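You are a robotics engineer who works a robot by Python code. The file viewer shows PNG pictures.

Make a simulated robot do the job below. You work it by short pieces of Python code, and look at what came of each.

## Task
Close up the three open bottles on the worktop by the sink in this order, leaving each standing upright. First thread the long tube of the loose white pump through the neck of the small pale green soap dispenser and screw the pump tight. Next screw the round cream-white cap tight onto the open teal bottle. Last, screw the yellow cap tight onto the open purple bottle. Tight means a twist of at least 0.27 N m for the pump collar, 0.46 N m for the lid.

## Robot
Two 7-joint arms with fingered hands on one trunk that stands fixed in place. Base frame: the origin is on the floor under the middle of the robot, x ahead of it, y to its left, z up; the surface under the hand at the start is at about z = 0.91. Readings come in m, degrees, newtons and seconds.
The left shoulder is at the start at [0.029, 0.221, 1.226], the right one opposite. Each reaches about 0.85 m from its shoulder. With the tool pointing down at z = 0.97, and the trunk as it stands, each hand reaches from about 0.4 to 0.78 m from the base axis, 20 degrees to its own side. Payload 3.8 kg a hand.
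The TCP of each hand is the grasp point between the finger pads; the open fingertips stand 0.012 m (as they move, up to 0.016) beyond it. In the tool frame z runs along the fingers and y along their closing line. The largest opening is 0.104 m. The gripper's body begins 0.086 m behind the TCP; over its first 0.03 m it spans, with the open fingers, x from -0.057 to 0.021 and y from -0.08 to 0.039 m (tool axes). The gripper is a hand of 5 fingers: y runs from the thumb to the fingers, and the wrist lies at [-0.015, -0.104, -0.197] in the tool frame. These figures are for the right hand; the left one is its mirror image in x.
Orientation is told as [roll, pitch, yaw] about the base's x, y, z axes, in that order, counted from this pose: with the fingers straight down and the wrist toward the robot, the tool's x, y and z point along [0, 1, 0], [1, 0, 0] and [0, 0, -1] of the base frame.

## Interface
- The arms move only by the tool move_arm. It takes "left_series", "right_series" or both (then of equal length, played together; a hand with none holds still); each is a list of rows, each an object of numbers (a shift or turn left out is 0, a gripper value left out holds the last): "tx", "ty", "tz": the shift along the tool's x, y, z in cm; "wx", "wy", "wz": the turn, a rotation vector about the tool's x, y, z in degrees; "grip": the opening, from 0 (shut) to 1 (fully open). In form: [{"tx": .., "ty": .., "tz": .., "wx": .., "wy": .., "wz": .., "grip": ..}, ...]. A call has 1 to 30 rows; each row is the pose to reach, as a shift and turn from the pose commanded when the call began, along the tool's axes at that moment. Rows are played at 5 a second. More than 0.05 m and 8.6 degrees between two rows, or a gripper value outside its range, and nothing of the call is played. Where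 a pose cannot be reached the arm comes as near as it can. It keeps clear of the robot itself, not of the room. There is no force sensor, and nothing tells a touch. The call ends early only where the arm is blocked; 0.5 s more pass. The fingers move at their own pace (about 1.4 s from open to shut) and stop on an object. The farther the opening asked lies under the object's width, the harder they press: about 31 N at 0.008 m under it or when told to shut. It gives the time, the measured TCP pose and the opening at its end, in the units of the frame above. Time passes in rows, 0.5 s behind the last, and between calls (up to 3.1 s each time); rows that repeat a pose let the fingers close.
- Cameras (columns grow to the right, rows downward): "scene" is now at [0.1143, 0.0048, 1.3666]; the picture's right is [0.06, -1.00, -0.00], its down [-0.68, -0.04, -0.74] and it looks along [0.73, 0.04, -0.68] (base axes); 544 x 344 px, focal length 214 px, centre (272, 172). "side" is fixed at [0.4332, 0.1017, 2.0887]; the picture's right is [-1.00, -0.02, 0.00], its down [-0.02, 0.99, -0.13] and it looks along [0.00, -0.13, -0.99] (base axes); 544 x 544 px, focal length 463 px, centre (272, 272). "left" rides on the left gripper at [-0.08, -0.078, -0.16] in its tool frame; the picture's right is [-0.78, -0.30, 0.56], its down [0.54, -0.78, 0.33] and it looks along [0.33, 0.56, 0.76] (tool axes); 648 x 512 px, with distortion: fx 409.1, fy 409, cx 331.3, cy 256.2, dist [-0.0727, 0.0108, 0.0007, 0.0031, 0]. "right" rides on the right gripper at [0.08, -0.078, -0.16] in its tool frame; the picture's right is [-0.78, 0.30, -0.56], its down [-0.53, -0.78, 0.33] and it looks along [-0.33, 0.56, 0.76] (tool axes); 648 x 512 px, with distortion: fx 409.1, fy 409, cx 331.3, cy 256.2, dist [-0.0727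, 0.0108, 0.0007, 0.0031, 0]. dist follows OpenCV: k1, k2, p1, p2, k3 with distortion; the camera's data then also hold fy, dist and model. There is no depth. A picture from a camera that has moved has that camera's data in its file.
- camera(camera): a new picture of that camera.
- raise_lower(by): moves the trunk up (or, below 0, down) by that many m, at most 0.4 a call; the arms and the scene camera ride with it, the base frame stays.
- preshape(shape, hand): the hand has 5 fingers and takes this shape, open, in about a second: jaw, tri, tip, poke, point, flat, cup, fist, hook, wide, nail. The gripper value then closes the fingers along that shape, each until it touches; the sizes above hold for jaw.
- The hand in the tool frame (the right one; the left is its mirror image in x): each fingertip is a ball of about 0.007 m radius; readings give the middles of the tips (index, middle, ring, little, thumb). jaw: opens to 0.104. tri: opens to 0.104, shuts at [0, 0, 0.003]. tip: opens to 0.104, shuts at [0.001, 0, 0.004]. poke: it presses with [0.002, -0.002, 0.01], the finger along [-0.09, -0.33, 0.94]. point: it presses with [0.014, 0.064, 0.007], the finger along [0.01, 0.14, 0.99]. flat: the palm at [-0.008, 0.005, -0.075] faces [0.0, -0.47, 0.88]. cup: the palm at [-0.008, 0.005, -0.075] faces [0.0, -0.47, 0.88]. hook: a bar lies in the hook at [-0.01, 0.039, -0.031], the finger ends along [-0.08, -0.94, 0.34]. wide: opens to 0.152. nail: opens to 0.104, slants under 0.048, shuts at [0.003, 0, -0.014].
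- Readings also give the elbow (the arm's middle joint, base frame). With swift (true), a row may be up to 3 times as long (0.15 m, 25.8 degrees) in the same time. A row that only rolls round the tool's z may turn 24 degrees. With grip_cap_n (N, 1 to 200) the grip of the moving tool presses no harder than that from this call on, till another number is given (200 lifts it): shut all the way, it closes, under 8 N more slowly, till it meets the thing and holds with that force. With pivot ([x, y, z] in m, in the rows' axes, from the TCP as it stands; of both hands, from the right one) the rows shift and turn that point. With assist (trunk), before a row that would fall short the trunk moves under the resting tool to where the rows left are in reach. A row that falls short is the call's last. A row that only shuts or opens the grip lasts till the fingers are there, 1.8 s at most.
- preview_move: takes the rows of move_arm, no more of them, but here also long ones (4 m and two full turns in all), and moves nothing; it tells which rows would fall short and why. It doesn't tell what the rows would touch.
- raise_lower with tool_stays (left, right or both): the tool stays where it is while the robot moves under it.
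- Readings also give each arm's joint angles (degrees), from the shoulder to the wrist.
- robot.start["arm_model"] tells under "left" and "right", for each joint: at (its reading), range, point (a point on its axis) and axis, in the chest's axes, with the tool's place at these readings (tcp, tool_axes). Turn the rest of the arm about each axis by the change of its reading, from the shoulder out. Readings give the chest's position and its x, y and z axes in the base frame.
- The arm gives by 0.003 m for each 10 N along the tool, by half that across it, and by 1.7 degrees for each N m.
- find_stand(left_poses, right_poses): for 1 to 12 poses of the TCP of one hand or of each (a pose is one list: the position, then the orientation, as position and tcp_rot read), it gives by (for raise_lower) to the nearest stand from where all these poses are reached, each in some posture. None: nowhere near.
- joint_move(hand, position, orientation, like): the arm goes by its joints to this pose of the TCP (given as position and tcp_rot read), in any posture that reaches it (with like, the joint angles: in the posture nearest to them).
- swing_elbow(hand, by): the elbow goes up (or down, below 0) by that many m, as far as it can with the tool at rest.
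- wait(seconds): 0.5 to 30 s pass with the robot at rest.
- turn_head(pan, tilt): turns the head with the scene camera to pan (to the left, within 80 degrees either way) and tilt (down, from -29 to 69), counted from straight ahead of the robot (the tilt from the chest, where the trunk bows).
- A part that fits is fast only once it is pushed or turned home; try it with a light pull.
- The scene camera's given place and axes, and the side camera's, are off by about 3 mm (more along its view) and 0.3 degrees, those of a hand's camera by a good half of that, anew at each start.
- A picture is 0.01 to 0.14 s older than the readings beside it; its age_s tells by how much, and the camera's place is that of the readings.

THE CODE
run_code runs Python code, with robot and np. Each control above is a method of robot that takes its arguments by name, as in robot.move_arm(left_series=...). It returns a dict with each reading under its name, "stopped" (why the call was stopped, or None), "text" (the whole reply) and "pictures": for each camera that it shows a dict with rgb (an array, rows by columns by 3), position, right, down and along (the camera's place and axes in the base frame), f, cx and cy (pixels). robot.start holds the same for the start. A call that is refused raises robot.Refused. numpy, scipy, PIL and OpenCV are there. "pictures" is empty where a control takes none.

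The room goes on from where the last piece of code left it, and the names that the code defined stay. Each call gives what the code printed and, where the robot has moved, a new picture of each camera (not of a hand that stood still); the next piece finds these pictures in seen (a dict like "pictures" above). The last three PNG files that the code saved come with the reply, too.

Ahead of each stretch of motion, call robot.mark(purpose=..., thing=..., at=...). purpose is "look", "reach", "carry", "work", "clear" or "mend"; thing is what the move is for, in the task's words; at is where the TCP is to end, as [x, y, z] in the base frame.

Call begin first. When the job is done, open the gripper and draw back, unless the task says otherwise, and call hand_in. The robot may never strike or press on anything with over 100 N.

Request:
begin()

```text
The code runs in /workdir/runs/start0.
time: 0.0
left_position: [0.3968, 0.1692, 1.3706]
left_tcp_rot: [-0.2, 0.0, 0.1]
left_opening: 0.1035
left_shape: jaw
left_fingertips: [[-0.0061, 0.0584, 0.0037], [0.0109, 0.0594, 0.0035], [0.0284, 0.0603, 0.0001], [0.0433, 0.0576, -0.0186], [-0.0002, -0.0585, 0.0028]]
left_joint angles: [135.6, 49.7, -76.9, 103.0, 97.1, -105.5, 54.8]
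left_elbow: [0.1819, 0.4238, 1.3723]
right_position: [0.4598, -0.178, 1.3534]
right_tcp_rot: [-0.1, 0.1, -0.1]
right_opening: 0.1036
right_shape: jaw
right_fingertips: [[0.006, 0.0577, 0.0032], [-0.0112, 0.0587, 0.0042], [-0.0282, 0.0592, -0.0001], [-0.0436, 0.0579, -0.019], [-0.0003, -0.0595, 0.0017]]
right_joint angles: [126.2, 46.3, -73.9, 95.5, -92.0, 103.0, -131.5]
right_elbow: [0.2134, -0.4135, 1.3493]
trunk travel left (down, up): [-0.3, 0.156]
chest position: [-0.0112, -0.0006, 1.2293]
chest axes: [[0.9978, 0.0, -0.066], [0.0, 1.0, 0.0], [0.066, 0.0, 0.9978]]
head pan, tilt: [3.2, 38.9]
at 0 s; pictures: scene, right, left, side
```

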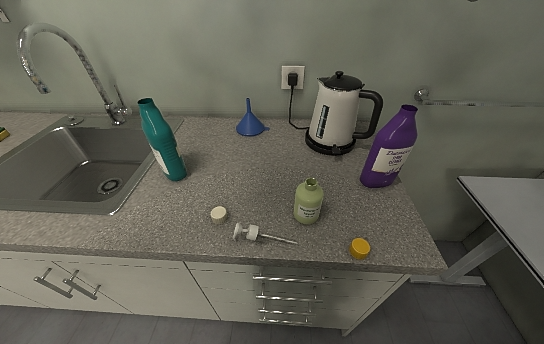

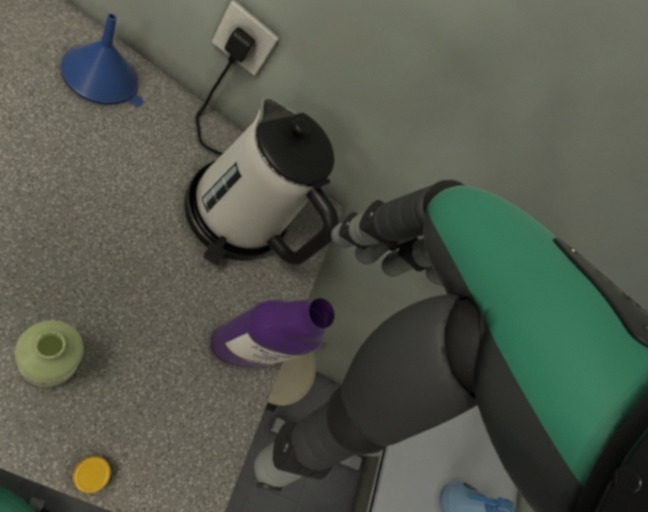

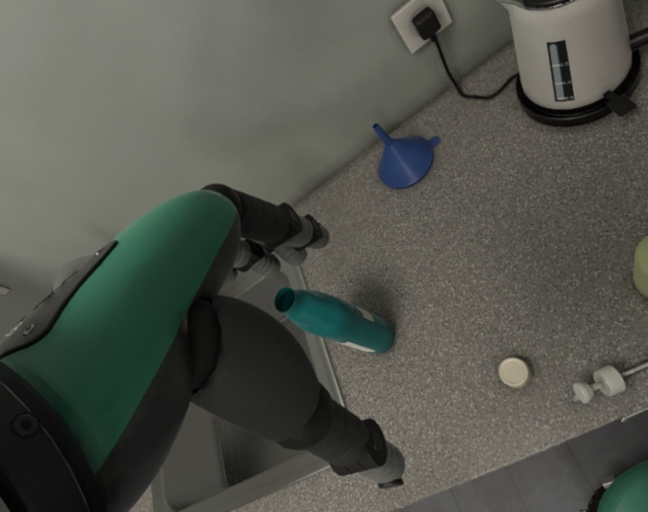

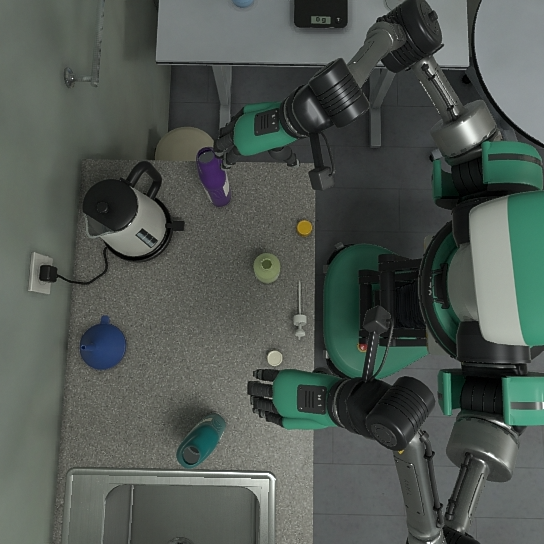

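```python
import numpy as np, cv2, json
from PIL import Image
S=robot.start
print(S.keys())
for k,v in S['pictures'].items():
    print(k,{a:(b if a!='rgb' else b.shape) for a,b in v.items()})
print(json.dumps(S['arm_model'],default=lambda o:np.array(o).tolist()))
P0=S['pictures']
def crop(pic,x0,y0,x1,y1,s,name):
    im=Image.fromarray(np.asarray(pic['rgb']).astype(np.uint8)).crop((x0,y0,x1,y1)).resize(((x1-x0)*s,(y1-y0)*s),Image.BICUBIC)
    im.save(name)
crop(P0['scene'],120,80,440,280,4,'a.png')
crop(P0['side'],150,130,350,480,4,'b.png')
crop(P0['left'],448,300,648,450,6,'c.png')
```

```text
dict_keys(['stopped', 'text', 'time', 'left_position', 'left_tcp_rot', 'left_opening', 'left_shape', 'left_fingertips', 'left_joint angles', 'left_elbow', 'right_position', 'right_tcp_rot', 'right_opening', 'right_shape', 'right_fingertips', 'right_joint angles', 'right_elbow', 'trunk travel left (down, up)', 'chest position', 'chest axes', 'head pan, tilt', 'pictures', 'arm_model'])
scene {'position': array([0.1143, 0.0048, 1.3666]), 'right': array([ 0.0562, -0.9984, -0.0037]), 'down': array([-0.6768, -0.0354, -0.7353]), 'along': array([ 0.734 ,  0.0438, -0.6777]), 'f': 213.6, 'cx': 272.0, 'cy': 172.0, 'age_s': 0.037, 'rgb': (344, 544, 3)}
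right {'position': array([ 0.3822, -0.099 ,  1.5151]), 'right': array([ 0.2981, -0.776 ,  0.5559]), 'down': array([-0.7776, -0.5352, -0.3303]), 'along': array([ 0.5537, -0.3337, -0.7629]), 'f': 409.1, 'cx': 331.3, 'cy': 256.2, 'fy': 409.0, 'dist': array([-0.0727,  0.0108,  0.0007,  0.0031,  0.    ]), 'model': 'radial', 'age_s': 0.025, 'rgb': (512, 648, 3)}
left {'position': array([0.3166, 0.0892, 1.5321]), 'right': array([-0.2963, -0.7787, -0.553 ]), 'down': array([-0.7769,  0.5333, -0.3347]), 'along': array([ 0.5556,  0.3305, -0.763 ]), 'f': 409.1, 'cx': 331.3, 'cy': 256.2, 'fy': 409.0, 'dist': array([-0.0727,  0.0108,  0.0007,  0.0031,  0.    ]), 'model': 'radial', 'age_s': 0.038, 'rgb': (512, 648, 3)}
side {'position': array([0.4332, 0.1017, 2.0887]), 'right': array([-0.9999, -0.017 ,  0.    ]), 'down': array([-0.0169,  0.9908, -0.1339]), 'along': array([ 0.0023, -0.1339, -0.991 ]), 'f': 463.4, 'cx': 272.0, 'cy': 272.0, 'age_s': 0.081, 'rgb': (544, 544, 3)}
{"left": {"at": [135.59, 49.68, -76.91, 103.04, 97.14, -105.47, 54.79], "range": [[-66.0, 170.0], [-23.0, 147.0], [-147.0, 147.0], [2.0, 144.0], [-164.0, 164.0], [-115.0, 115.0], [-172.0, 172.0]], "point": [[0.0397, 0.1521, 0.0002], [0.0397, 0.2211, 0.0002], [0.0794, 0.2879, 0.0407], [0.1825, 0.4251, 0.1556], [0.2238, 0.3604, 0.2331], [0.2788, 0.1851, 0.3595], [0.3147, 0.185, 0.3179]], "axis": [[0.0, -1.0, 0.0], [-0.7145, 0.0, 0.6996], [-0.4527, -0.7625, -0.4623], [0.8168, -0.1466, -0.5581], [-0.2464, 0.786, -0.5671], [-0.6191, -0.5778, -0.5318], [-0.6529, 0.0024, 0.7574]], "slides": [false, false, false, false, false, false, false], "tcp": [0.3959, 0.1695, 0.1696], "tool_axes": [[0.0005, 1.0, -0.0028], [0.9978, -0.0003, 0.0656], [0.0656, -0.0028, -0.9978]]}, "right": {"at": [126.18, 46.34, -73.92, 95.51, -91.98, 102.98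, -131.49], "range": [[-66.0, 170.0], [-23.0, 147.0], [-147.0, 147.0], [2.0, 144.0], [-164.0, 164.0], [-115.0, 115.0], [-172.0, 172.0]], "point": [[0.0397, -0.1521, 0.0002], [0.0397, -0.2211, 0.0002], [0.0886, -0.2845, 0.036], [0.2142, -0.4128, 0.138], [0.2676, -0.3556, 0.214], [0.3439, -0.1928, 0.346], [0.3799, -0.1928, 0.3043]], "axis": [[0.0, -1.0, 0.0], [0.5905, 0.0, -0.8071], [0.5571, -0.7235, 0.4076], [-0.7291, -0.1912, 0.6571], [0.3421, 0.7297, 0.592], [-0.5672, 0.6626, -0.4891], [0.6532, 0.0002, -0.7572]], "slides": [false, false, false, false, false, false, false], "tcp": [0.4611, -0.1778, 0.1561], "tool_axes": [[0.0, 1.0, 0.0003], [0.9978, -0.0001, 0.0659], [0.0659, 0.0003, -0.9978]]}}
at 0 s; pictures: a.png, b.png, c.png
```

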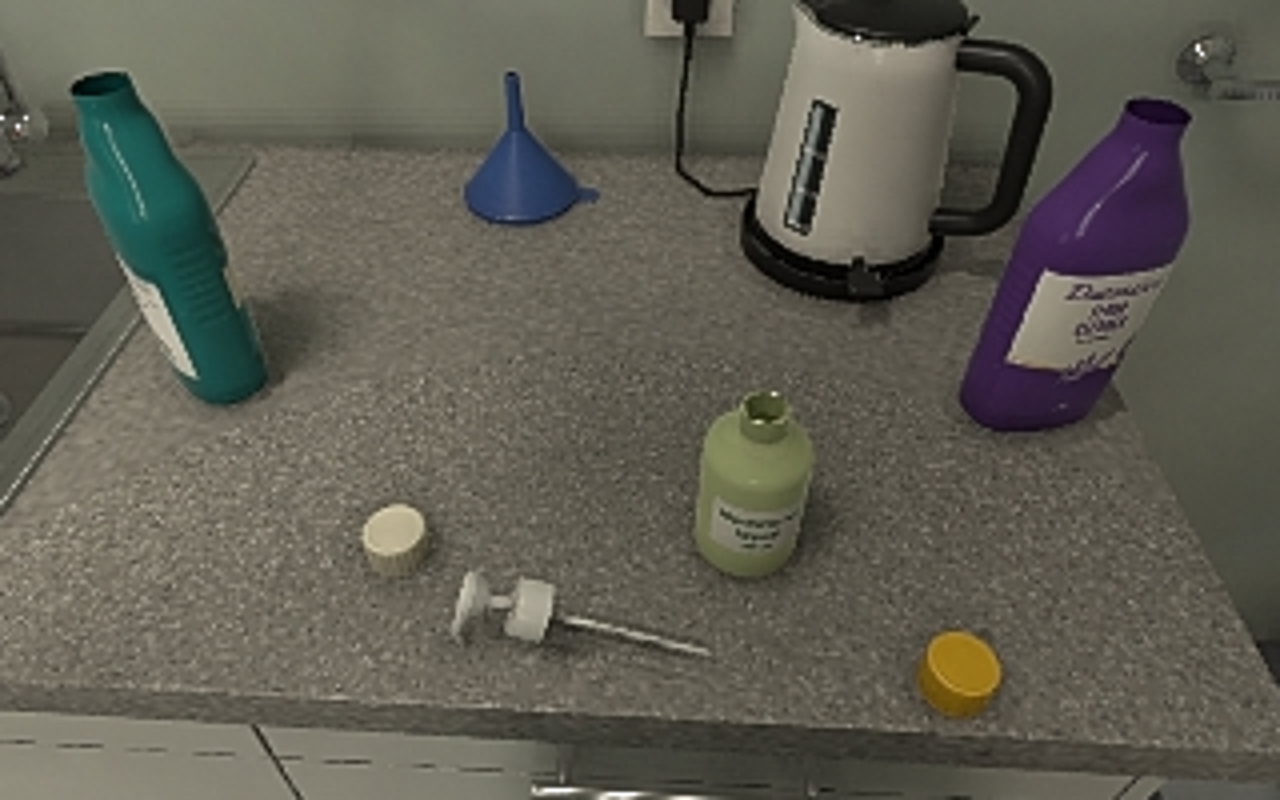

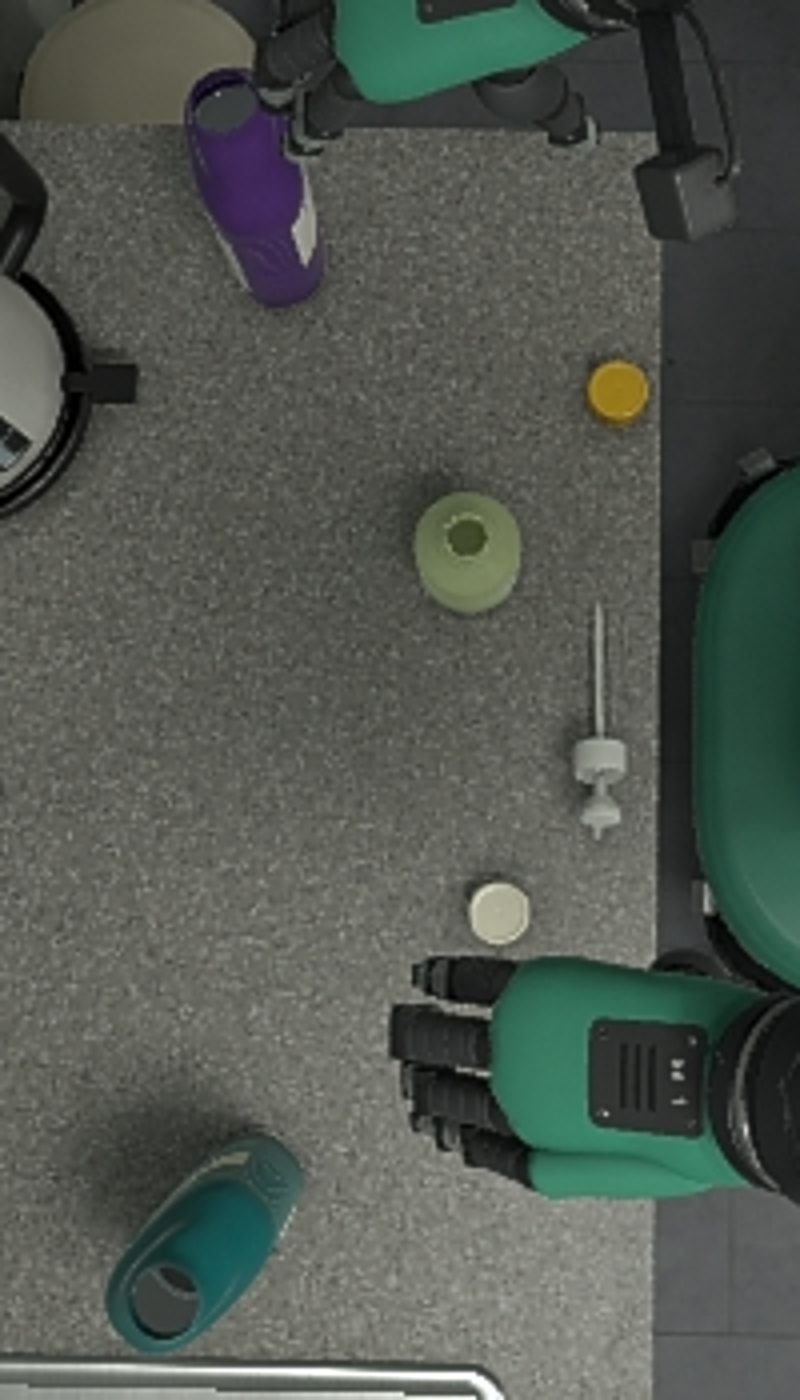

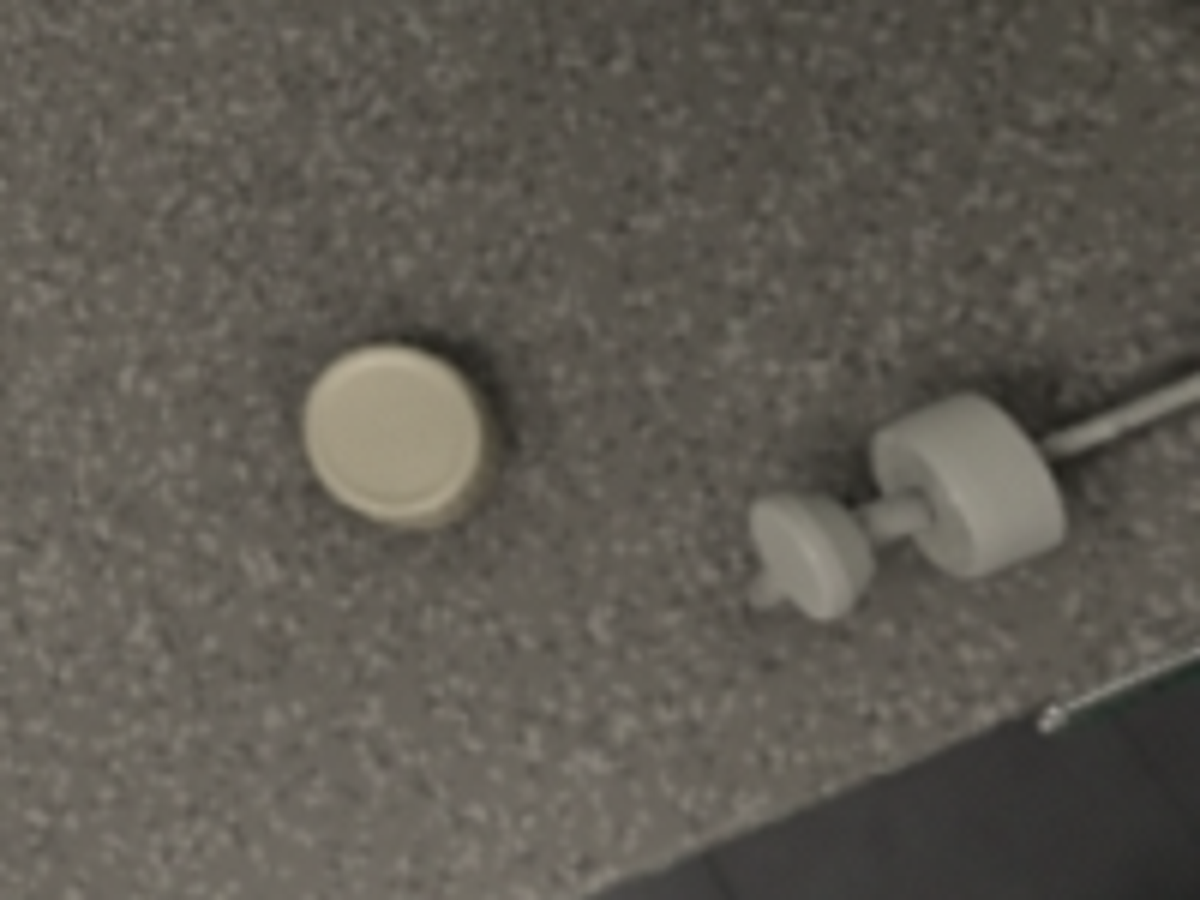

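```python
def ray(pic,u,v):
    f=pic['f']; fy=pic.get('fy',f)
    if 'dist' in pic:
        K=np.array([[f,0,pic['cx']],[0,fy,pic['cy']],[0,0,1.]])
        p=cv2.undistortPoints(np.array([[[u,v]]],float),K,np.array(pic['dist'],float))[0,0]
        x,y=p
    else:
        x=(u-pic['cx'])/f; y=(v-pic['cy'])/fy
    d=np.array(pic['right'])*x+np.array(pic['down'])*y+np.array(pic['along'])
    return np.array(pic['position'],float),d/np.linalg.norm(d)
def proj(pic,P):
    P=np.atleast_2d(np.array(P,float))
    R=np.array([pic['right'],pic['down'],pic['along']],float)
    Q=(P-np.array(pic['position']))@R.T
    x=Q[:,0]/Q[:,2]; y=Q[:,1]/Q[:,2]
    if 'dist' in pic:
        k1,k2,p1,p2,k3=pic['dist']; r2=x*x+y*y
        c=1+k1*r2+k2*r2**2+k3*r2**3
        x,y=x*c+2*p1*x*y+p2*(r2+2*x*x), y*c+p1*(r2+2*y*y)+2*p2*x*y
    return np.stack([x*pic['f']+pic['cx'],y*pic.get('fy',pic['f'])+pic['cy']],1)
def onz(pic,u,v,z):
    o,d=ray(pic,u,v); return o+d*(z-o[2])/d[2]
def tri(obs):
    A=np.zeros((3,3));b=np.zeros(3);rs=[]
    for pic,u,v in obs:
        o,d=ray(pic,u,v);M=np.eye(3)-np.outer(d,d);A+=M;b+=M@o;rs.append((o,M))
    p=np.linalg.solve(A,b)
    return p,[round(float(np.linalg.norm(M@(p-o))),4) for o,M in rs]
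def cropg(pic,x0,y0,x1,y1,s,name=None,pts=None,lines=None,step=10):
    # pixel centre of (u,v) at ((u-x0+.5)*s)
    a=np.asarray(pic['rgb']).astype(np.uint8)[max(y0,0):y1,max(x0,0):x1]
    x0=max(x0,0);y0=max(y0,0)
    im=cv2.resize(a,None,fx=s,fy=s,interpolation=cv2.INTER_CUBIC).copy()
    for u in range((x0//step+1)*step,x1,step):
        X=int((u-x0+.5)*s); cv2.line(im,(X,0),(X,8),(255,255,0),1); cv2.putText(im,str(u),(X-12,20),0,0.4,(255,255,0),1)
    for v in range((y0//step+1)*step,y1,step):
        Y=int((v-y0+.5)*s); cv2.line(im,(0,Y),(8,Y),(255,255,0),1); cv2.putText(im,str(v),(10,Y+4),0,0.4,(255,255,0),1)
    if pts is not None:
        for u,v in proj(pic,pts):
            cv2.circle(im,(int((u-x0+.5)*s),int((v-y0+.5)*s)),2,(255,0,0),-1)
    if lines is not None:
        for L in lines:
            q=proj(pic,L); q=((q-[x0,y0]+.5)*s).astype(np.int32)
            cv2.polylines(im,[q.reshape(-1,1,2)],False,(255,0,0),1)
    if name: Image.fromarray(im).save(name)
    return im
np.set_printoptions(precision=4,suppress=True)
cropg(P0['scene'],200,170,330,255,10,'a.png')
cropg(P0['side'],245,245,325,375,9,'b.png')
cropg(P0['right'],0,290,140,512,5,'c.png')
```

```text
at 0 s; pictures: a.png, b.png, c.png
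```

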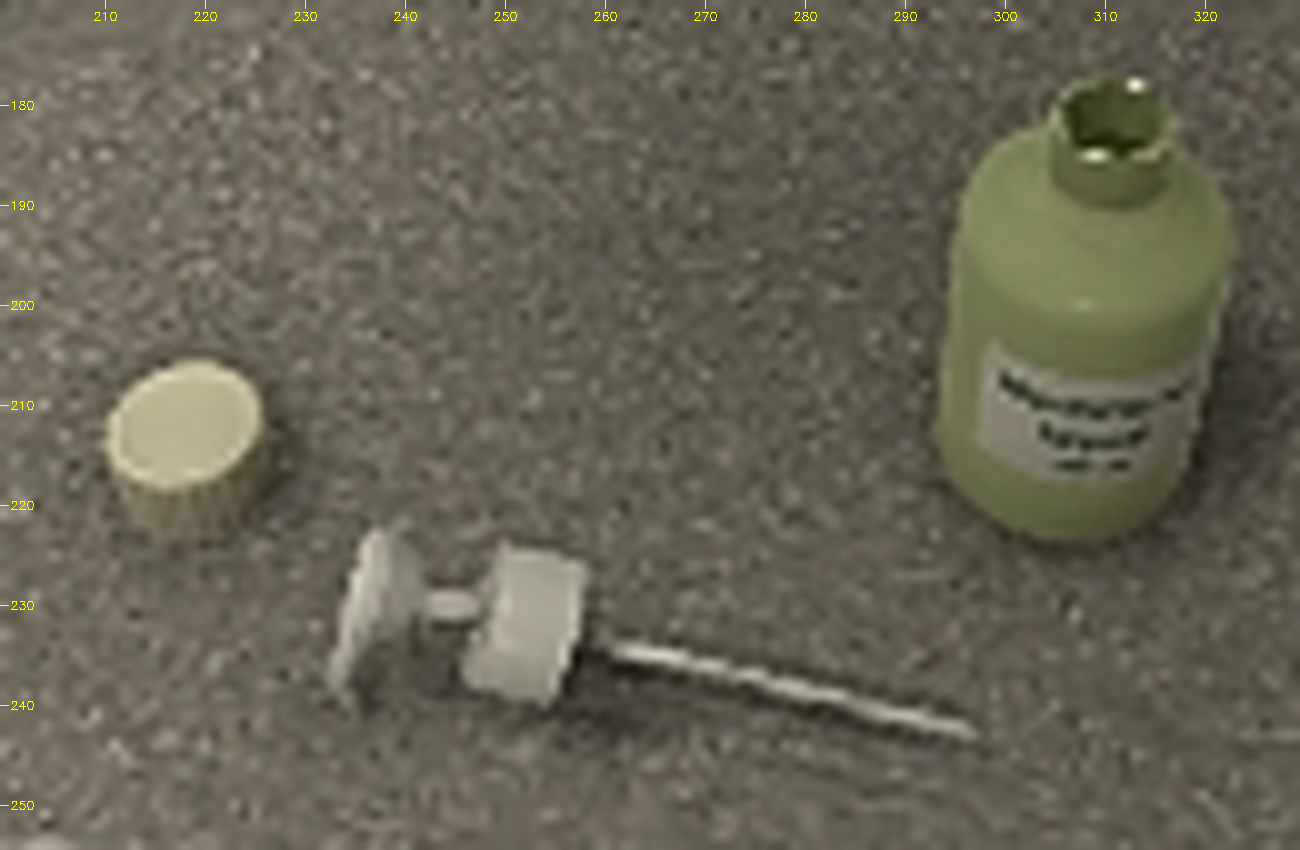

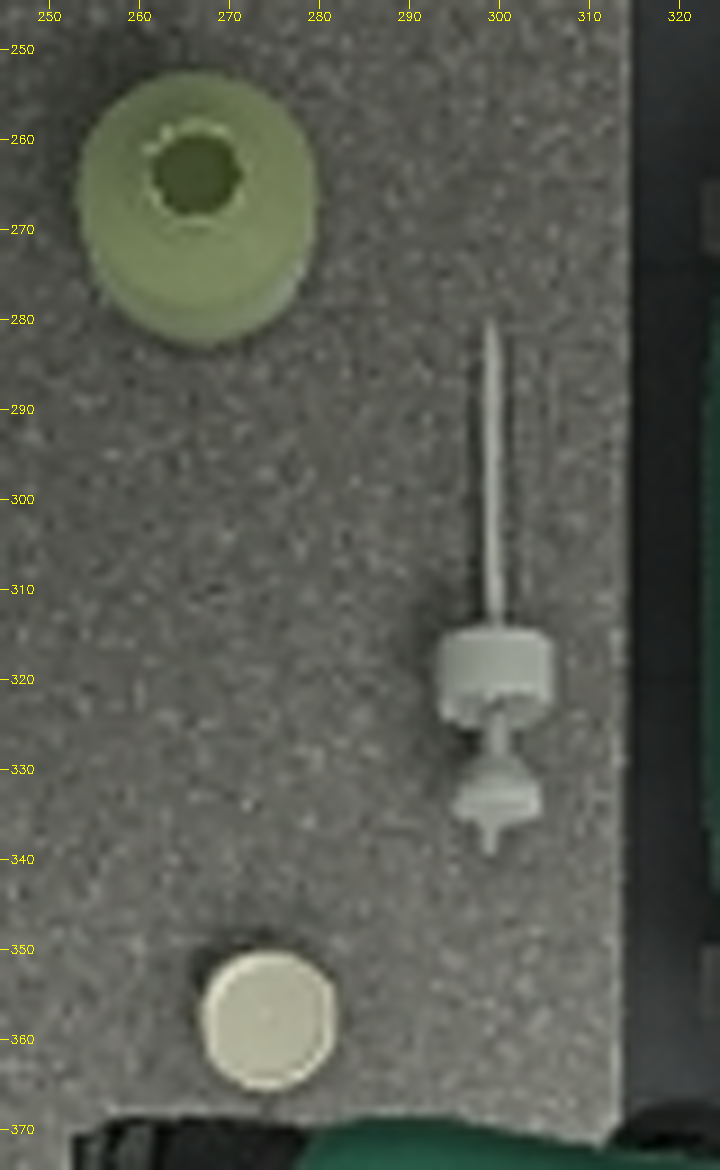

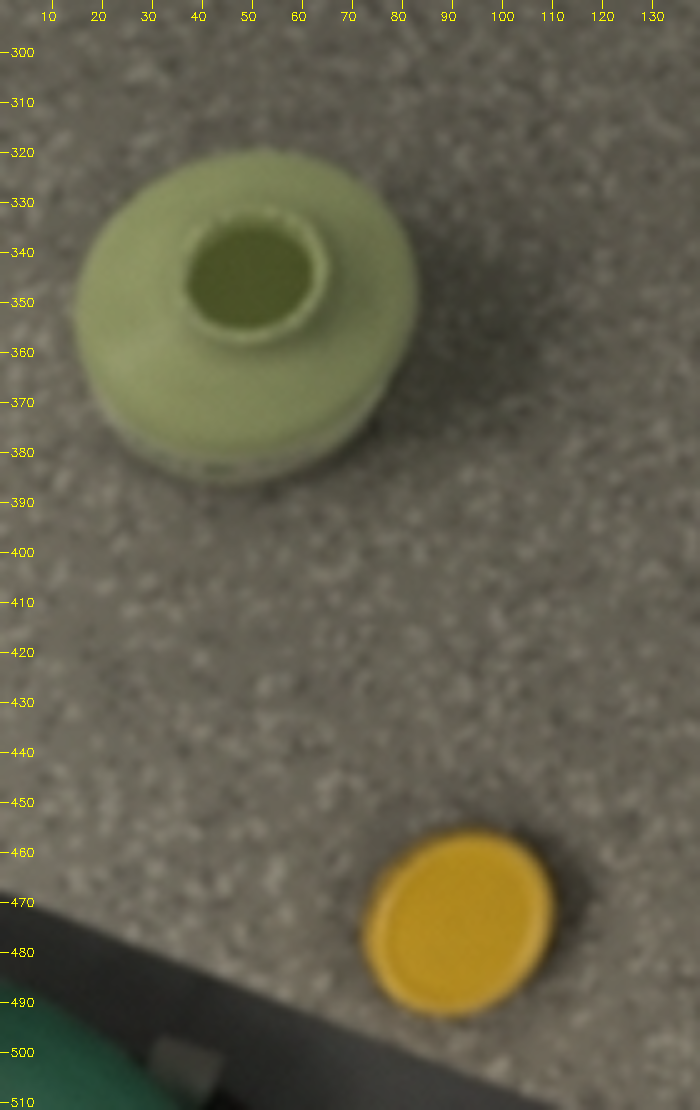

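```python
def mont(ims,name):
    H=max(i.shape[0] for i in ims)
    Image.fromarray(np.concatenate([np.pad(i,((0,H-i.shape[0]),(0,6),(0,0))) for i in ims],1)).save(name)
mont([cropg(P0['scene'],130,90,195,190,7),cropg(P0['side'],170,405,235,475,7),cropg(P0['left'],265,275,405,365,5)],'a.png')
mont([cropg(P0['scene'],350,95,425,195,7),cropg(P0['side'],185,140,240,215,7),cropg(P0['right'],200,285,345,380,5)],'b.png')
mont([cropg(P0['scene'],340,230,380,268,10),cropg(P0['side'],288,212,322,245,10),cropg(P0['left'],490,345,648,415,6)],'c.png')
```

```text
at 0 s; pictures: a.png, b.png, c.png
```

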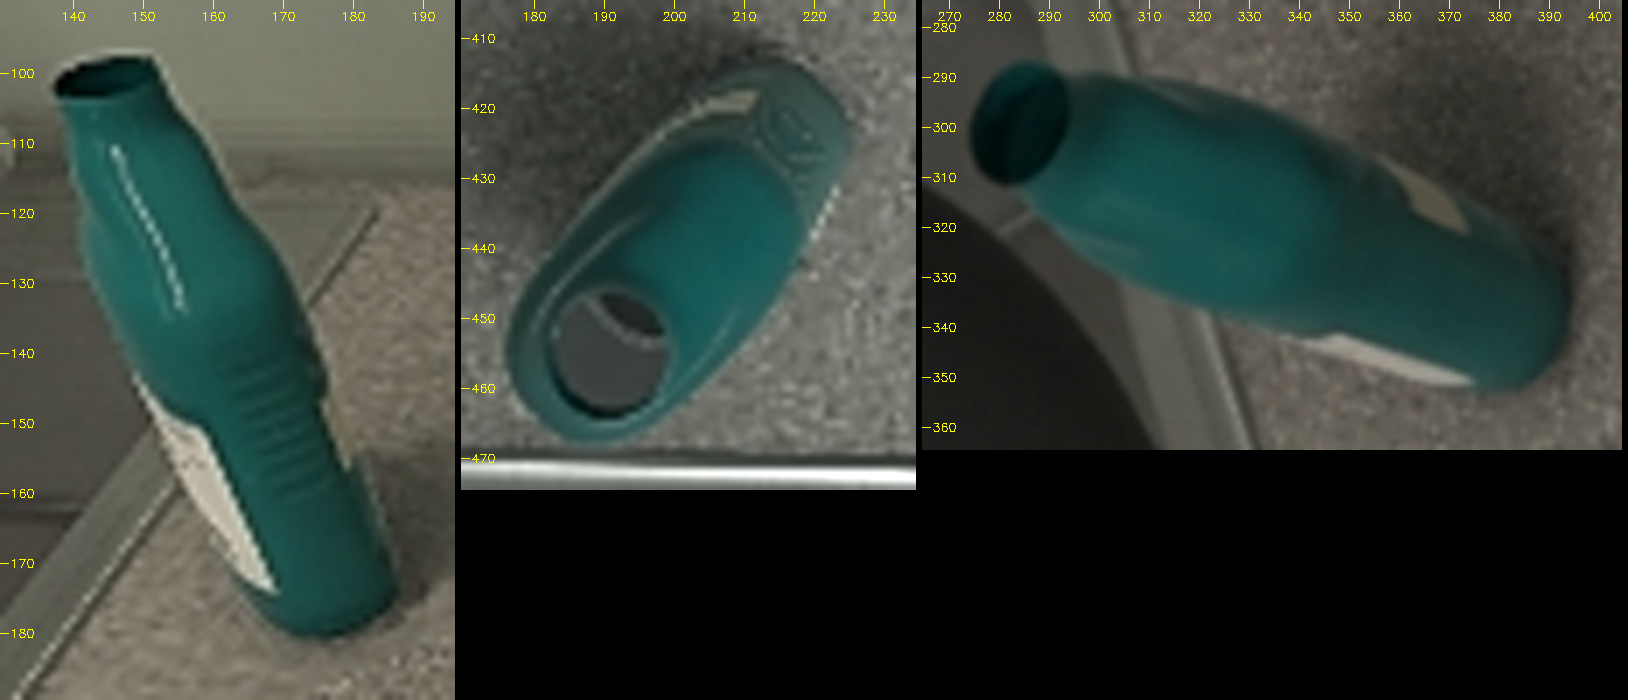

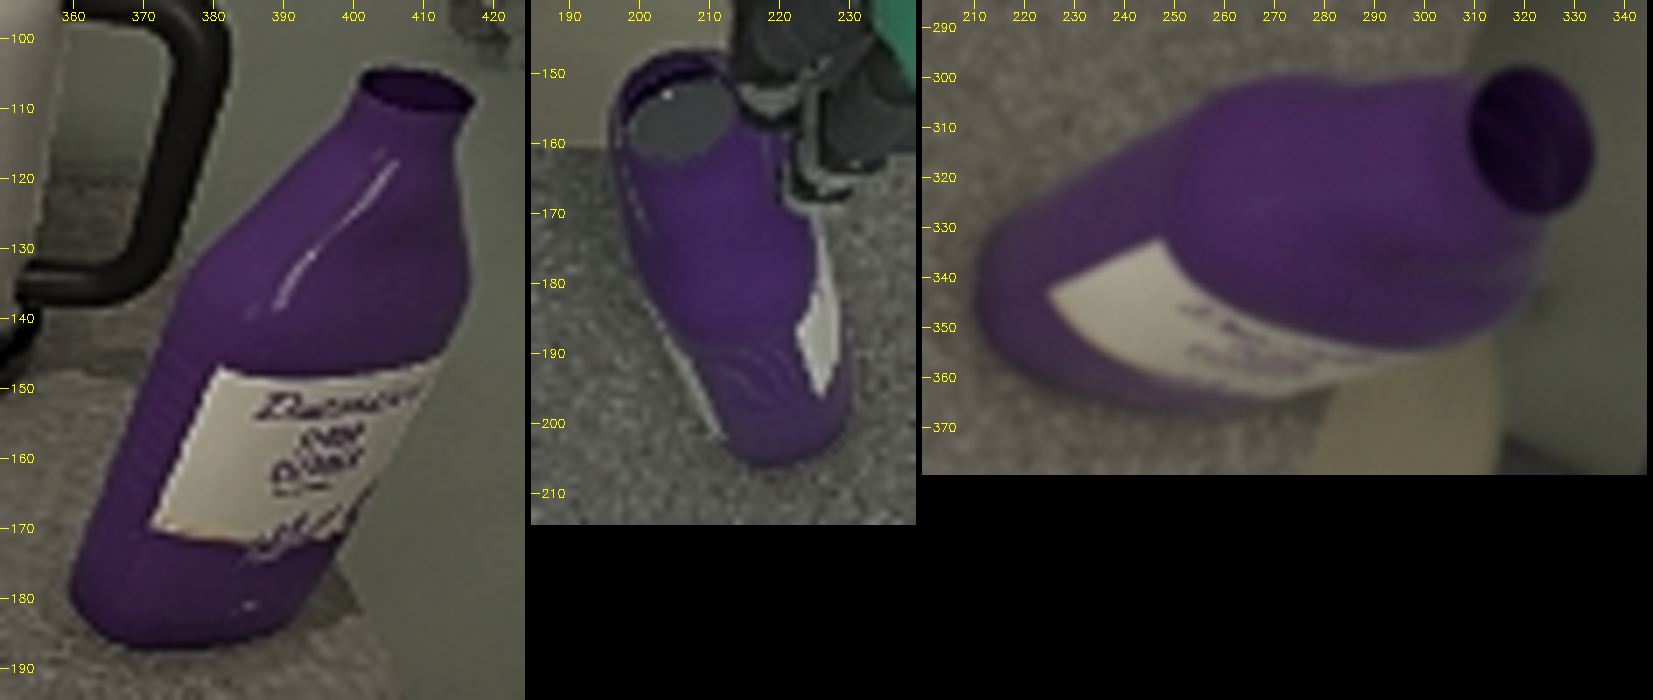

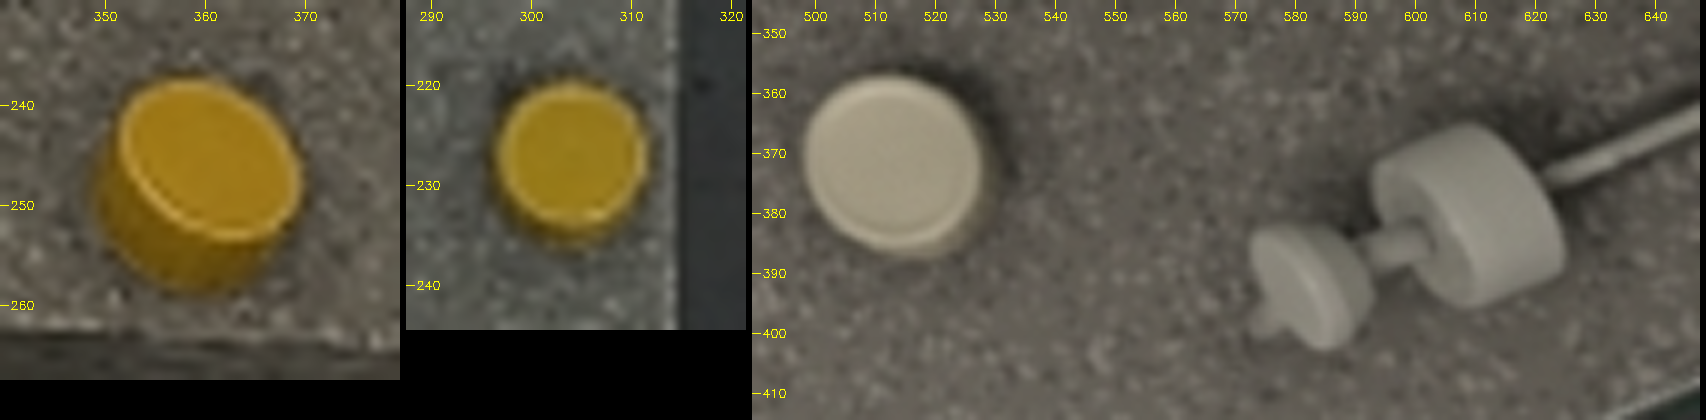

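```python
sc,sd,L0,R0=P0['scene'],P0['side'],P0['left'],P0['right']
for h in (0,0.5):
  print('h',h)
  obs={
 'green':[(sc,310.9+h,181.6+h),(sd,266.3+h,263.7+h),(R0,50.2,344.3)],
 'teal':[(sc,144.5+h,100.7+h),(sd,190.8+h,454.8+h),(L0,284,299.3)],
 'purple':[(sc,409+h,107.5+h),(sd,205.3+h,154.8+h),(R0,321.3,312.7)],
 'cream':[(sc,218+h,211.9+h),(sd,274.3+h,357.9+h),(L0,512.8,371.5)],
 'yellow':[(sc,360.5+h,245.5+h),(sd,304.2+h,226.9+h),(R0,91.5,474.3)],
 'tip':[(sc,297+h,242.6+h),(sd,299+h,280+h)],
 'collar':[(sc,252.2+h,231.8+h),(sd,299.6+h,319.5+h),(L0,608.7,380.3)],
 'head':[(sc,236.3+h,228.5+h),(sd,299.7+h,334.3+h),(L0,579.5,392.5)],
 'nozzle':[(sc,234+h,239+h),(sd,299+h,338.7+h),(L0,574.5,398.5)],
  }
  for k,o in obs.items(): print(k,*tri(o))
```

```text
h 0
green [ 0.4476 -0.0596  1.0345] [0.0008, 0.0015, 0.0017]
teal [0.5856 0.3375 1.1471] [0.0011, 0.0022, 0.0032]
purple [ 0.5801 -0.2742  1.147 ] [0.0012, 0.0012, 0.0015]
cream [0.4256 0.1585 0.9382] [0.0016, 0.0012, 0.0027]
yellow [ 0.3543 -0.169   0.9407] [0.0008, 0.0022, 0.0023]
tip [ 0.3668 -0.0369  0.9166] [0.0003, 0.0003]
collar [0.3659 0.0651 0.9534] [0.0013, 0.0012, 0.0025]
head [0.3662 0.1    0.9627] [0.0021, 0.0004, 0.0024]
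nozzle [0.3657 0.1104 0.9193] [0.0021, 0.0002, 0.0019]
h 0.5
green [ 0.447  -0.0596  1.0337] [0.0019, 0.0012, 0.0013]
teal [0.5856 0.3379 1.1461] [0.0019, 0.001, 0.0029]
purple [ 0.5794 -0.2743  1.1465] [0.002, 0.0013, 0.001]
cream [0.4252 0.1587 0.9364] [0.0027, 0.0006, 0.0023]
yellow [ 0.3535 -0.1689  0.9404] [0.0018, 0.0014, 0.0017]
tip [ 0.3656 -0.0369  0.9166] [0.0008, 0.0008]
collar [0.3654 0.0651 0.9522] [0.0024, 0.0002, 0.0022]
head [0.3658 0.1001 0.9614] [0.0032, 0.001, 0.0022]
nozzle [0.3652 0.1105 0.9177] [0.0032, 0.0016, 0.0017]
at 0 s; pictures: none, as the robot has not moved
```

```python
from scipy.spatial.transform import Rotation as Rot, Slerp
from scipy.optimize import least_squares
AM=S['arm_model']
RB=np.array([[0,1,0],[1,0,0],[0,0,-1.]]).T  # columns: tool axes at zero orientation
def rpy2R(r): return Rot.from_euler('xyz',r,degrees=True).as_matrix()@RB
def R2rpy(R): return Rot.from_matrix(R@RB.T).as_euler('xyz',degrees=True)
def Rz(a): return Rot.from_euler('z',a,degrees=True).as_matrix()
def Rx(a): return Rot.from_euler('x',a,degrees=True).as_matrix()
def Ry(a): return Rot.from_euler('y',a,degrees=True).as_matrix()
def rodr(a,t):
    K=np.array([[0,-a[2],a[1]],[a[2],0,-a[0]],[-a[1],a[0],0]]); return np.eye(3)+np.sin(t)*K+(1-np.cos(t))*K@K
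CH0=(np.array(S['chest position']),np.array(S['chest axes']).T)
def fk(h,q,ch=None,full=False):
    ch=ch or CH0; m=AM[h]; R=np.eye(3); t=np.zeros(3); pts=[];axs=[]
    for i in range(7):
        a=np.array(m['axis'][i]);a=a/np.linalg.norm(a);p=np.array(m['point'][i])
        pts.append(ch[0]+ch[1]@(R@p+t)); axs.append(ch[1]@R@a)
        Ri=rodr(a,np.radians(q[i]-m['at'][i])); t=R@(p-Ri@p)+t; R=R@Ri
    P=ch[0]+ch[1]@(R@np.array(m['tcp'])+t); RR=ch[1]@R@np.array(m['tool_axes']).T
    return (P,RR,np.array(pts),np.array(axs)) if full else (P,RR)
for h in ('left','right'):
    print(fk(h,S[h+'_joint angles']),S[h+'_position'])
def ik(h,P,R,q0,ch=None,it=60,marg=2):
    rg=np.array(AM[h]['range']); lo=rg[:,0]+marg; hi=rg[:,1]-marg
    q=np.clip(np.array(q0,float),lo,hi)
    for k in range(it):
        p,r,pts,axs=fk(h,q,ch,True)
        e=np.r_[P-p,0.3*Rot.from_matrix(R@r.T).as_rotvec()]
        if np.linalg.norm(e)<2e-4: break
        J=np.r_[np.cross(axs,p-pts).T,0.3*axs.T]
        w=np.ones(7)
        for _ in range(3):
            Jw=J*w; dq=w*(Jw.T@np.linalg.solve(Jw@Jw.T+1e-4*np.eye(6),e))
            bad=((q<=lo+1e-6)&(dq<0))|((q>=hi-1e-6)&(dq>0))
            if not bad.any(): break
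            w[bad]=0
        dq=np.degrees(dq); dq*=min(1,15/np.abs(dq).max()) if np.abs(dq).max()>0 else 1
        q=np.clip(q+dq,lo,hi)
    return q,np.linalg.norm(e)
def yawrange(h,P,ch,q0,Rb=None):
    Rb=RB if Rb is None else Rb
    y0=30 if h=='right' else -30
    q,e=ik(h,P,Rz(y0)@Rb,q0,ch,200)
    if e>1e-3: return None
    out=[]
    for s in (-1,1):
        qq=q.copy();y=y0
        while abs(y-y0)<360:
            q2,e=ik(h,P,Rz(y+5*s)@Rb,qq,ch)
            if e>1e-3: break
            qq=q2;y+=5*s
        out.append((y,qq.round(0)))
    return out
G=np.array([0.447,-0.0596,1.034]);T=np.array([0.5856,0.3377,1.1465]);U=np.array([0.580,-0.2742,1.1467])
for dz in (0,0.15):
    ch=(CH0[0]+[0,0,dz],CH0[1])
    for n,P in (('G',G),('T',T),('U',U)):
        for h in ('left','right'):
            print(dz,n,h,yawrange(h,P,ch,S[h+'_joint angles']))
```

```text
(array([0.3952, 0.1693, 1.3727]), array([[-0.0011,  0.9999,  0.0001],
       [ 1.    ,  0.0011, -0.0032],
       [-0.0033,  0.0001, -0.9999]])) [0.3968, 0.1692, 1.3706]
(array([ 0.4591, -0.1782,  1.3549]), array([[-0.0004,  1.    ,  0.0005],
       [ 1.    ,  0.0003, -0.0002],
       [-0.0002,  0.0005, -1.    ]])) [0.4598, -0.178, 1.3534]
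0 G left [(-210, array([ 110.,  -21., -132.,   36.,  149., -113., -163.])), (110, array([ 112.,  -18., -120.,   52.,  120., -112.,  170.]))]
0 G right [(-300, array([ 140.,   34., -144.,  115.,  -50.,   21.,  165.])), (55, array([  93.,   53.,  -88.,  117.,  -97.,   55., -169.]))]
0 T left [(-85, array([ 103.,   35.,  -80.,   27.,  118., -103.,  -85.])), (120, array([ 118.,   16., -133.,   36.,  102., -113.,  125.]))]
0 T right None
0 U left None
0 U right None
0.15 G left [(-185, array([  81.,  -19., -103.,   21.,  116., -106., -145.])), (110, array([  80.,  -19., -101.,   40.,   80., -113.,  170.]))]
0.15 G right [(-320, array([  14.,   13.,  -22.,  114., -155.,   82.,  170.])), (60, array([ 102.,   43., -124.,  108., -101.,   24., -170.]))]
0.15 T left [(-95, array([  90.,   29.,  -86.,   16.,  123.,  -99., -106.])), (135, array([  93.,   12., -105.,   17.,   79., -113.,  136.]))]
0.15 T right None
0.15 U left None
0.15 U right None
at 0 s; pictures: none, as the robot has not moved
```

```python
rng=np.random.default_rng(0)
def iks(h,P,R,ch,n=12):
    rg=np.array(AM[h]['range']); sols=[]
    for k in range(n):
        q0=np.r_[rng.uniform(40,140),rng.uniform(10,70),rng.uniform(-110,-20),rng.uniform(20,110),rng.uniform(-150,150),rng.uniform(-100,100),rng.uniform(-150,150)]
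        q,e=ik(h,P,R,q0,ch,80)
        if e<1e-3: sols.append(q)
    return sols
import time
t0=time.time()
for dz in (0,0.15):
  ch=(CH0[0]+[0,0,dz],CH0[1])
  for n,P,h in (('G',G,'left'),('G',G,'right'),('T',T,'left'),('U',U,'right')):
    print(dz,n,h)
    for y in range(-180,180,30):
        s=iks(h,P,Rz(y)@RB,ch,8)
        a=[q for q in s if q[5]>0]; b=[q for q in s if q[5]<=0]
        print('  ',y,a[0].round(0) if a else None,b[0].round(0) if b else None)
print(time.time()-t0)
```

```text
0 G left
   -180 [ 115.  -18. -145.   42.   -5.  102.   37.] None
   -150 [ 119.   -4. -136.   59.   -5.   83.   64.] [ 104.    5. -107.   59.  144.  -89. -102.]
   -120 [ 122.    8. -132.   77.   -9.   59.   89.] [ 70.  11. -55.  77.  92. -95. -60.]
   -90 [ 129.   15. -133.   94.  -16.   35.  120.] [ 59.  15. -46.  94.  73. -88. -29.]
   -60 [ 140.   10. -141.  106.  -35.   14.  170.] [ 94.  31. -90. 106.  80. -55.  18.]
   -30 [ 151.   -4. -145.  112.  -86.   14. -101.] [ 151.   -4. -144.  112.   94.  -14.   79.]
   0 [ 157.  -17. -143.  109.  -71.   28.  -79.] [ 115.   15. -108.  109.   68.  -74.   99.]
   30 None [  91.    7.  -87.   98.   54. -110.  113.]
   60 None [ 113.   -5. -108.   82.   89. -103.  142.]
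   90 [ 125.  -21. -131.   64.  -53.   98.  -27.] [ 108.  -12. -108.   64.  100. -113.  160.]
   120 [ 113.  -21. -127.   46.  -49.  112.   -5.] None
   150 [ 110.  -21. -132.   36.  -31.  113.   17.] [ 110.  -21. -132.   36.  149. -113. -163.]
0 G right
   -180 [ 113.   11. -122.   66.  -35.  101.   44.] [  94.   16.  -90.   66.  121. -113. -124.]
   -150 [ 107.    9. -110.   67.  -55.  113.   25.] None
   -120 [ 118.    4. -123.   76.  -58.  106.   -1.] [ 129.   -7. -141.   76.  140.  -96.  169.]
   -90 [ 109.   12. -106.   89.  -86.  113.  -18.] [ 141.  -12. -145.   89.  135.  -80.  148.]
   -60 [ 134.    7. -129.  104.  -79.   83.  -40.] [ 141.    1. -136.  104.  109.  -75.  138.]
   -30 [  83.   30.  -79.  116. -132.  112.  -75.] [  98.   31.  -93.  116.   59. -103.  112.]
   0 [ 140.   26. -135.  124. -107.   52.  -79.] [ 77.  40. -73. 124.  46. -94.  75.]
   30 [ 123.   45. -120.  123. -109.   47. -123.] [ 93.  51. -88. 123.  63. -65.  48.]
   60 [ 142.   33. -145.  115.  -47.   20.  163.] [ 133.   41. -134.  115.  114.  -28.   -5.]
   90 [ 107.   46. -106.  102.  -56.   54.  134.] [ 85.  46. -78. 102. 107. -66. -39.]
   120 [ 61.  24. -42.  87. -88. 105. 115.] [  58.   21.  -37.   87.   88. -109.  -65.]
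   150 [ 86.  25. -77.  74. -62. 103.  84.] [ 110.   23. -114.   74.  145.  -88. -109.]
0 T left
   -180 None None
   -150 None None
   -120 None None
   -90 None None
   -60 [ 119.   51. -114.   57.  -44.   75.  121.] [ 87.  48. -51.  57.  97. -92. -50.]
   -30 [ 88.  59. -62.  77. -89.  76. 166.] [ 140.   53. -140.   77.  131.  -52.  -23.]
   0 [ 105.   63.  -86.   89. -102.   71. -153.] [ 117.   63. -101.   89.   84.  -66.   28.]
   30 [ 109.   57.  -92.   90. -114.   84. -118.] [  59.    9.    5.   90.  -12. -111.   13.]
   60 None [  97.   47.  -76.   82.   51. -107.   84.]
   90 [ 133.   24. -143.   65.  -77.   93.  -68.] [  74.  -13.   23.   65.  -72. -111.   52.]
   120 [ 95. -14.  57.  36.  77. 113. -92.] [ 110.  -16.  107.   36. -146. -102.   96.]
   150 None None
0 U right
   -180 None None
   -150 None None
   -120 [ 122.    8. -145.   39.  -61.  111.  -49.] [ 118.  -21.  128.   39. -161. -102.  105.]
   -90 None [ 115.   29. -106.   66.   77. -113.  118.]
   -60 [ 142.   26. -144.   84.  -81.   77.  -80.] [ 102.   41.  -83.   84.   57. -109.   93.]
   -30 [  58.    0.    2.   93.  160.  113. -165.] [  79.   44.  -51.   93.   44. -104.   59.]
   0 [ 114.   58.  -97.   94. -101.   69. -142.] [ 147.   46. -143.   94.  101.  -49.   38.]
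   30 [ 144.   47. -144.   85.  -48.   46.  165.] [ 94.  58. -71.  85.  90. -72.  -3.]
   60 [101.  52. -80.  68. -66.  78. 137.] [ 87.  48. -57.  68.  99. -86. -40.]
   90 [ 112.   37. -108.   43.  -38.   93.   97.] None
   120 None None
   150 None None
0.15 G left
   -180 [ 76. -15. -83.  26. -84. 108.  43.] [  74.  -16.  -72.   26.   85. -110. -137.]
   -150 [  99.   -7. -138.   49.  -14.   75.   59.] [  74.    2.  -83.   49.  107.  -91. -104.]
   -120 [  85.   15. -102.   70.  -55.   61.  101.] [ 77.  16. -90.  70. 113. -67. -75.]
   -90 [  36.    5.  -36.   87. -128.   86.  132.] [ 74.  26. -88.  87.  93. -51. -36.]
   -60 [  34.   13.  -44.  100. -142.   75.  170.] [  98.   23. -119.  100.   69.  -28.   31.]
   -30 [ 113.    8. -135.  105. -134.   36.  -82.] [ 51.  23. -70. 105.  27. -72.  44.]
   0 [  17.   -9.  -40.  102.  158.   89. -144.] [ 122.  -10. -141.  102.   64.  -46.  127.]
   30 [  95.    1. -115.   92. -121.   86.  -52.] [  82.    5. -102.   92.   45.  -96.  121.]
   60 [  83.   -5. -103.   75. -120.  106.  -38.] [  89.   -6. -110.   75.   68. -101.  145.]
   90 [  81.  -13. -100.   56. -109.  112.  -20.] [  81.  -13. -100.   56.   71. -112.  160.]
   120 None None
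   150 None None
0.15 G right
   -180 None [  98.    6. -130.   58.  142.  -89. -143.]
   -150 [ 79.   8. -92.  59. -86. 113.  24.] [ 102.   -3. -136.   59.  136.  -93. -166.]
   -120 [  83.    7. -100.   69.  -95.  113.    3.] None
   -90 [  92.    9. -112.   83.  -99.  103.  -15.] None
   -60 [ 103.   10. -124.   98. -105.   88.  -30.] [  16.  -17.  -28.   98.  -50. -109.   71.]
   -30 [  82.   28. -103.  110. -139.   93.  -62.] [  5. -18. -24. 110. -44. -90.  40.]
   0 [ 102.   32. -124.  117. -140.   64.  -74.] [ 65.  40. -86. 117.  27. -80.  81.]
   30 None [ 116.   30. -142.  116.   36.  -32.   92.]
   60 [ 102.   43. -124.  109. -101.   24. -170.] [ 48.  45. -60. 108.  63. -57.  -7.]
   90 [ 109.   33. -135.   96.  -33.   30.  108.] [  84.   43. -102.   96.  111.  -45.  -52.]
   120 [ 103.   26. -130.   81.  -28.   54.   81.] [ 60.  31. -65.  81.  97. -83. -79.]
   150 [  95.   18. -120.   67.  -40.   78.   63.] [  95.   19. -119.   67.  140.  -78. -117.]
0.15 T left
   -180 None None
   -150 None None
   -120 None None
   -90 [ 83.  36. -64.  30. -75.  96.  85.] [  74.   26.  -14.   30.   60. -107.  -97.]
   -60 [-55. 145.  13.  62.  10.  54.  89.] [ 77.  54. -67.  62. 108. -72. -58.]
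   -30 [ 127.   54. -145.   81.  -48.   33.  151.] [ 53.  55. -36.  81.  76. -69. -18.]
   0 [ 130.   55. -145.   92.  -94.   34. -140.] [ 93.  66. -94.  92.  69. -53.  34.]
   30 [  40.   -0.   13.   94.  162.   93. -170.] [ 45. -14.  25.  94. -31. -88.  -1.]
   60 [  44.   10.   -4.   86.  159.  105. -131.] [  45.   15.   -9.   86.  -15. -106.   53.]
   90 [  53.    2.   -1.   70.  142.  113. -109.] [  54.   -6.   10.   70.  -51. -108.   66.]
   120 [ 77. -17.  54.  44.  86. 103. -86.] [ 105.  -16.  130.   44. -162.  -84.  109.]
   150 None None
0.15 U right
   -180 None None
   -150 None None
   -120 [ 111.   10. -145.   46.  -63.   98.  -39.] [  71.  -19.   35.   46.  -79. -113.   98.]
   -90 [ 120.   17. -145.   71.  -77.   83.  -51.] [  85.   32.  -82.   71.   51. -113.  122.]
   -60 [ 105.   41. -111.   88. -116.   88.  -71.] [ 119.   34. -132.   88.   77.  -77.  113.]
   -30 [  86.   54.  -86.   97. -131.   79. -103.] [ 103.   53. -107.   97.   57.  -72.   83.]
   0 [ 44. -18.  27.  98. 162.  92. 152.] [ 51.  50. -40.  98.  46. -75.  32.]
   30 [ 125.   53. -139.   89.  -63.   31.  170.] [  99.   61. -102.   89.   95.  -46.   -3.]
   60 [ 113.   50. -127.   73.  -38.   50.  119.] [ 80.  54. -74.  73. 107. -65. -48.]
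   90 [ 90.  41. -88.  49. -55.  83.  94.] [ 85.  41. -78.  49. 118. -86. -84.]
   120 None None
   150 None None
28.471739053726196
at 0 s; pictures: none, as the robot has not moved
```

```python
def Rhand(az,el,roll=0,h='right'):
    # tool z with azimuth az, pointing el degrees below the horizontal; handshake pose (thumb side up)
    z=np.array([np.cos(np.radians(az))*np.cos(np.radians(el)),np.sin(np.radians(az))*np.cos(np.radians(el)),-np.sin(np.radians(el))])
    left=np.array([-np.sin(np.radians(az)),np.cos(np.radians(az)),0])
    y=-left if h=='right' else left
    x=np.cross(y,z)
    return np.stack([x,y,z],1)@Rz(roll)
def pose(P,R): return list(map(float,np.r_[P,R2rpy(R)]))
for az in (40,50,60,70,80):
  for z in (1.0,1.05):
    for el in (0,15):
        try: r=robot.find_stand(right_poses=[pose([0.575,0.327,z],Rhand(az,el))])
        except Exception as e: r={'text':str(e)}
        print('T right',az,z,el,r['text'][:150].replace('\n',' | '))
for az in (-10,-20,-30,-45,-60,-75):
  for z in (1.0,1.05):
        try: r=robot.find_stand(left_poses=[pose([0.575,-0.26,z],Rhand(az,10,h='left'))])
        except Exception as e: r={'text':str(e)}
        print('U left',az,z,r['text'][:150].replace('\n',' | '))
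```

```text
T right 40 1.0 0 by: None
T right 40 1.0 15 by: None
T right 40 1.05 0 by: None
T right 40 1.05 15 by: None
T right 50 1.0 0 by: -0.2
T right 50 1.0 15 by: -0.2
T right 50 1.05 0 by: -0.2
T right 50 1.05 15 by: -0.2
T right 60 1.0 0 by: -0.2
T right 60 1.0 15 by: -0.2
T right 60 1.05 0 by: -0.2
T right 60 1.05 15 by: -0.2
T right 70 1.0 0 by: -0.2
T right 70 1.0 15 by: -0.1
T right 70 1.05 0 by: -0.1
T right 70 1.05 15 by: -0.1
T right 80 1.0 0 by: -0.2
T right 80 1.0 15 by: -0.1
T right 80 1.05 0 by: -0.1
T right 80 1.05 15 by: -0.1
U left -10 1.0 by: None
U left -10 1.05 by: None
U left -20 1.0 by: None
U left -20 1.05 by: None
U left -30 1.0 by: -0.2
U left -30 1.05 by: -0.2
U left -45 1.0 by: -0.2
U left -45 1.05 by: -0.2
U left -60 1.0 by: -0.1
U left -60 1.05 by: -0.1
U left -75 1.0 by: -0.1
U left -75 1.05 by: -0.1
at 0 s; pictures: scene, side
```

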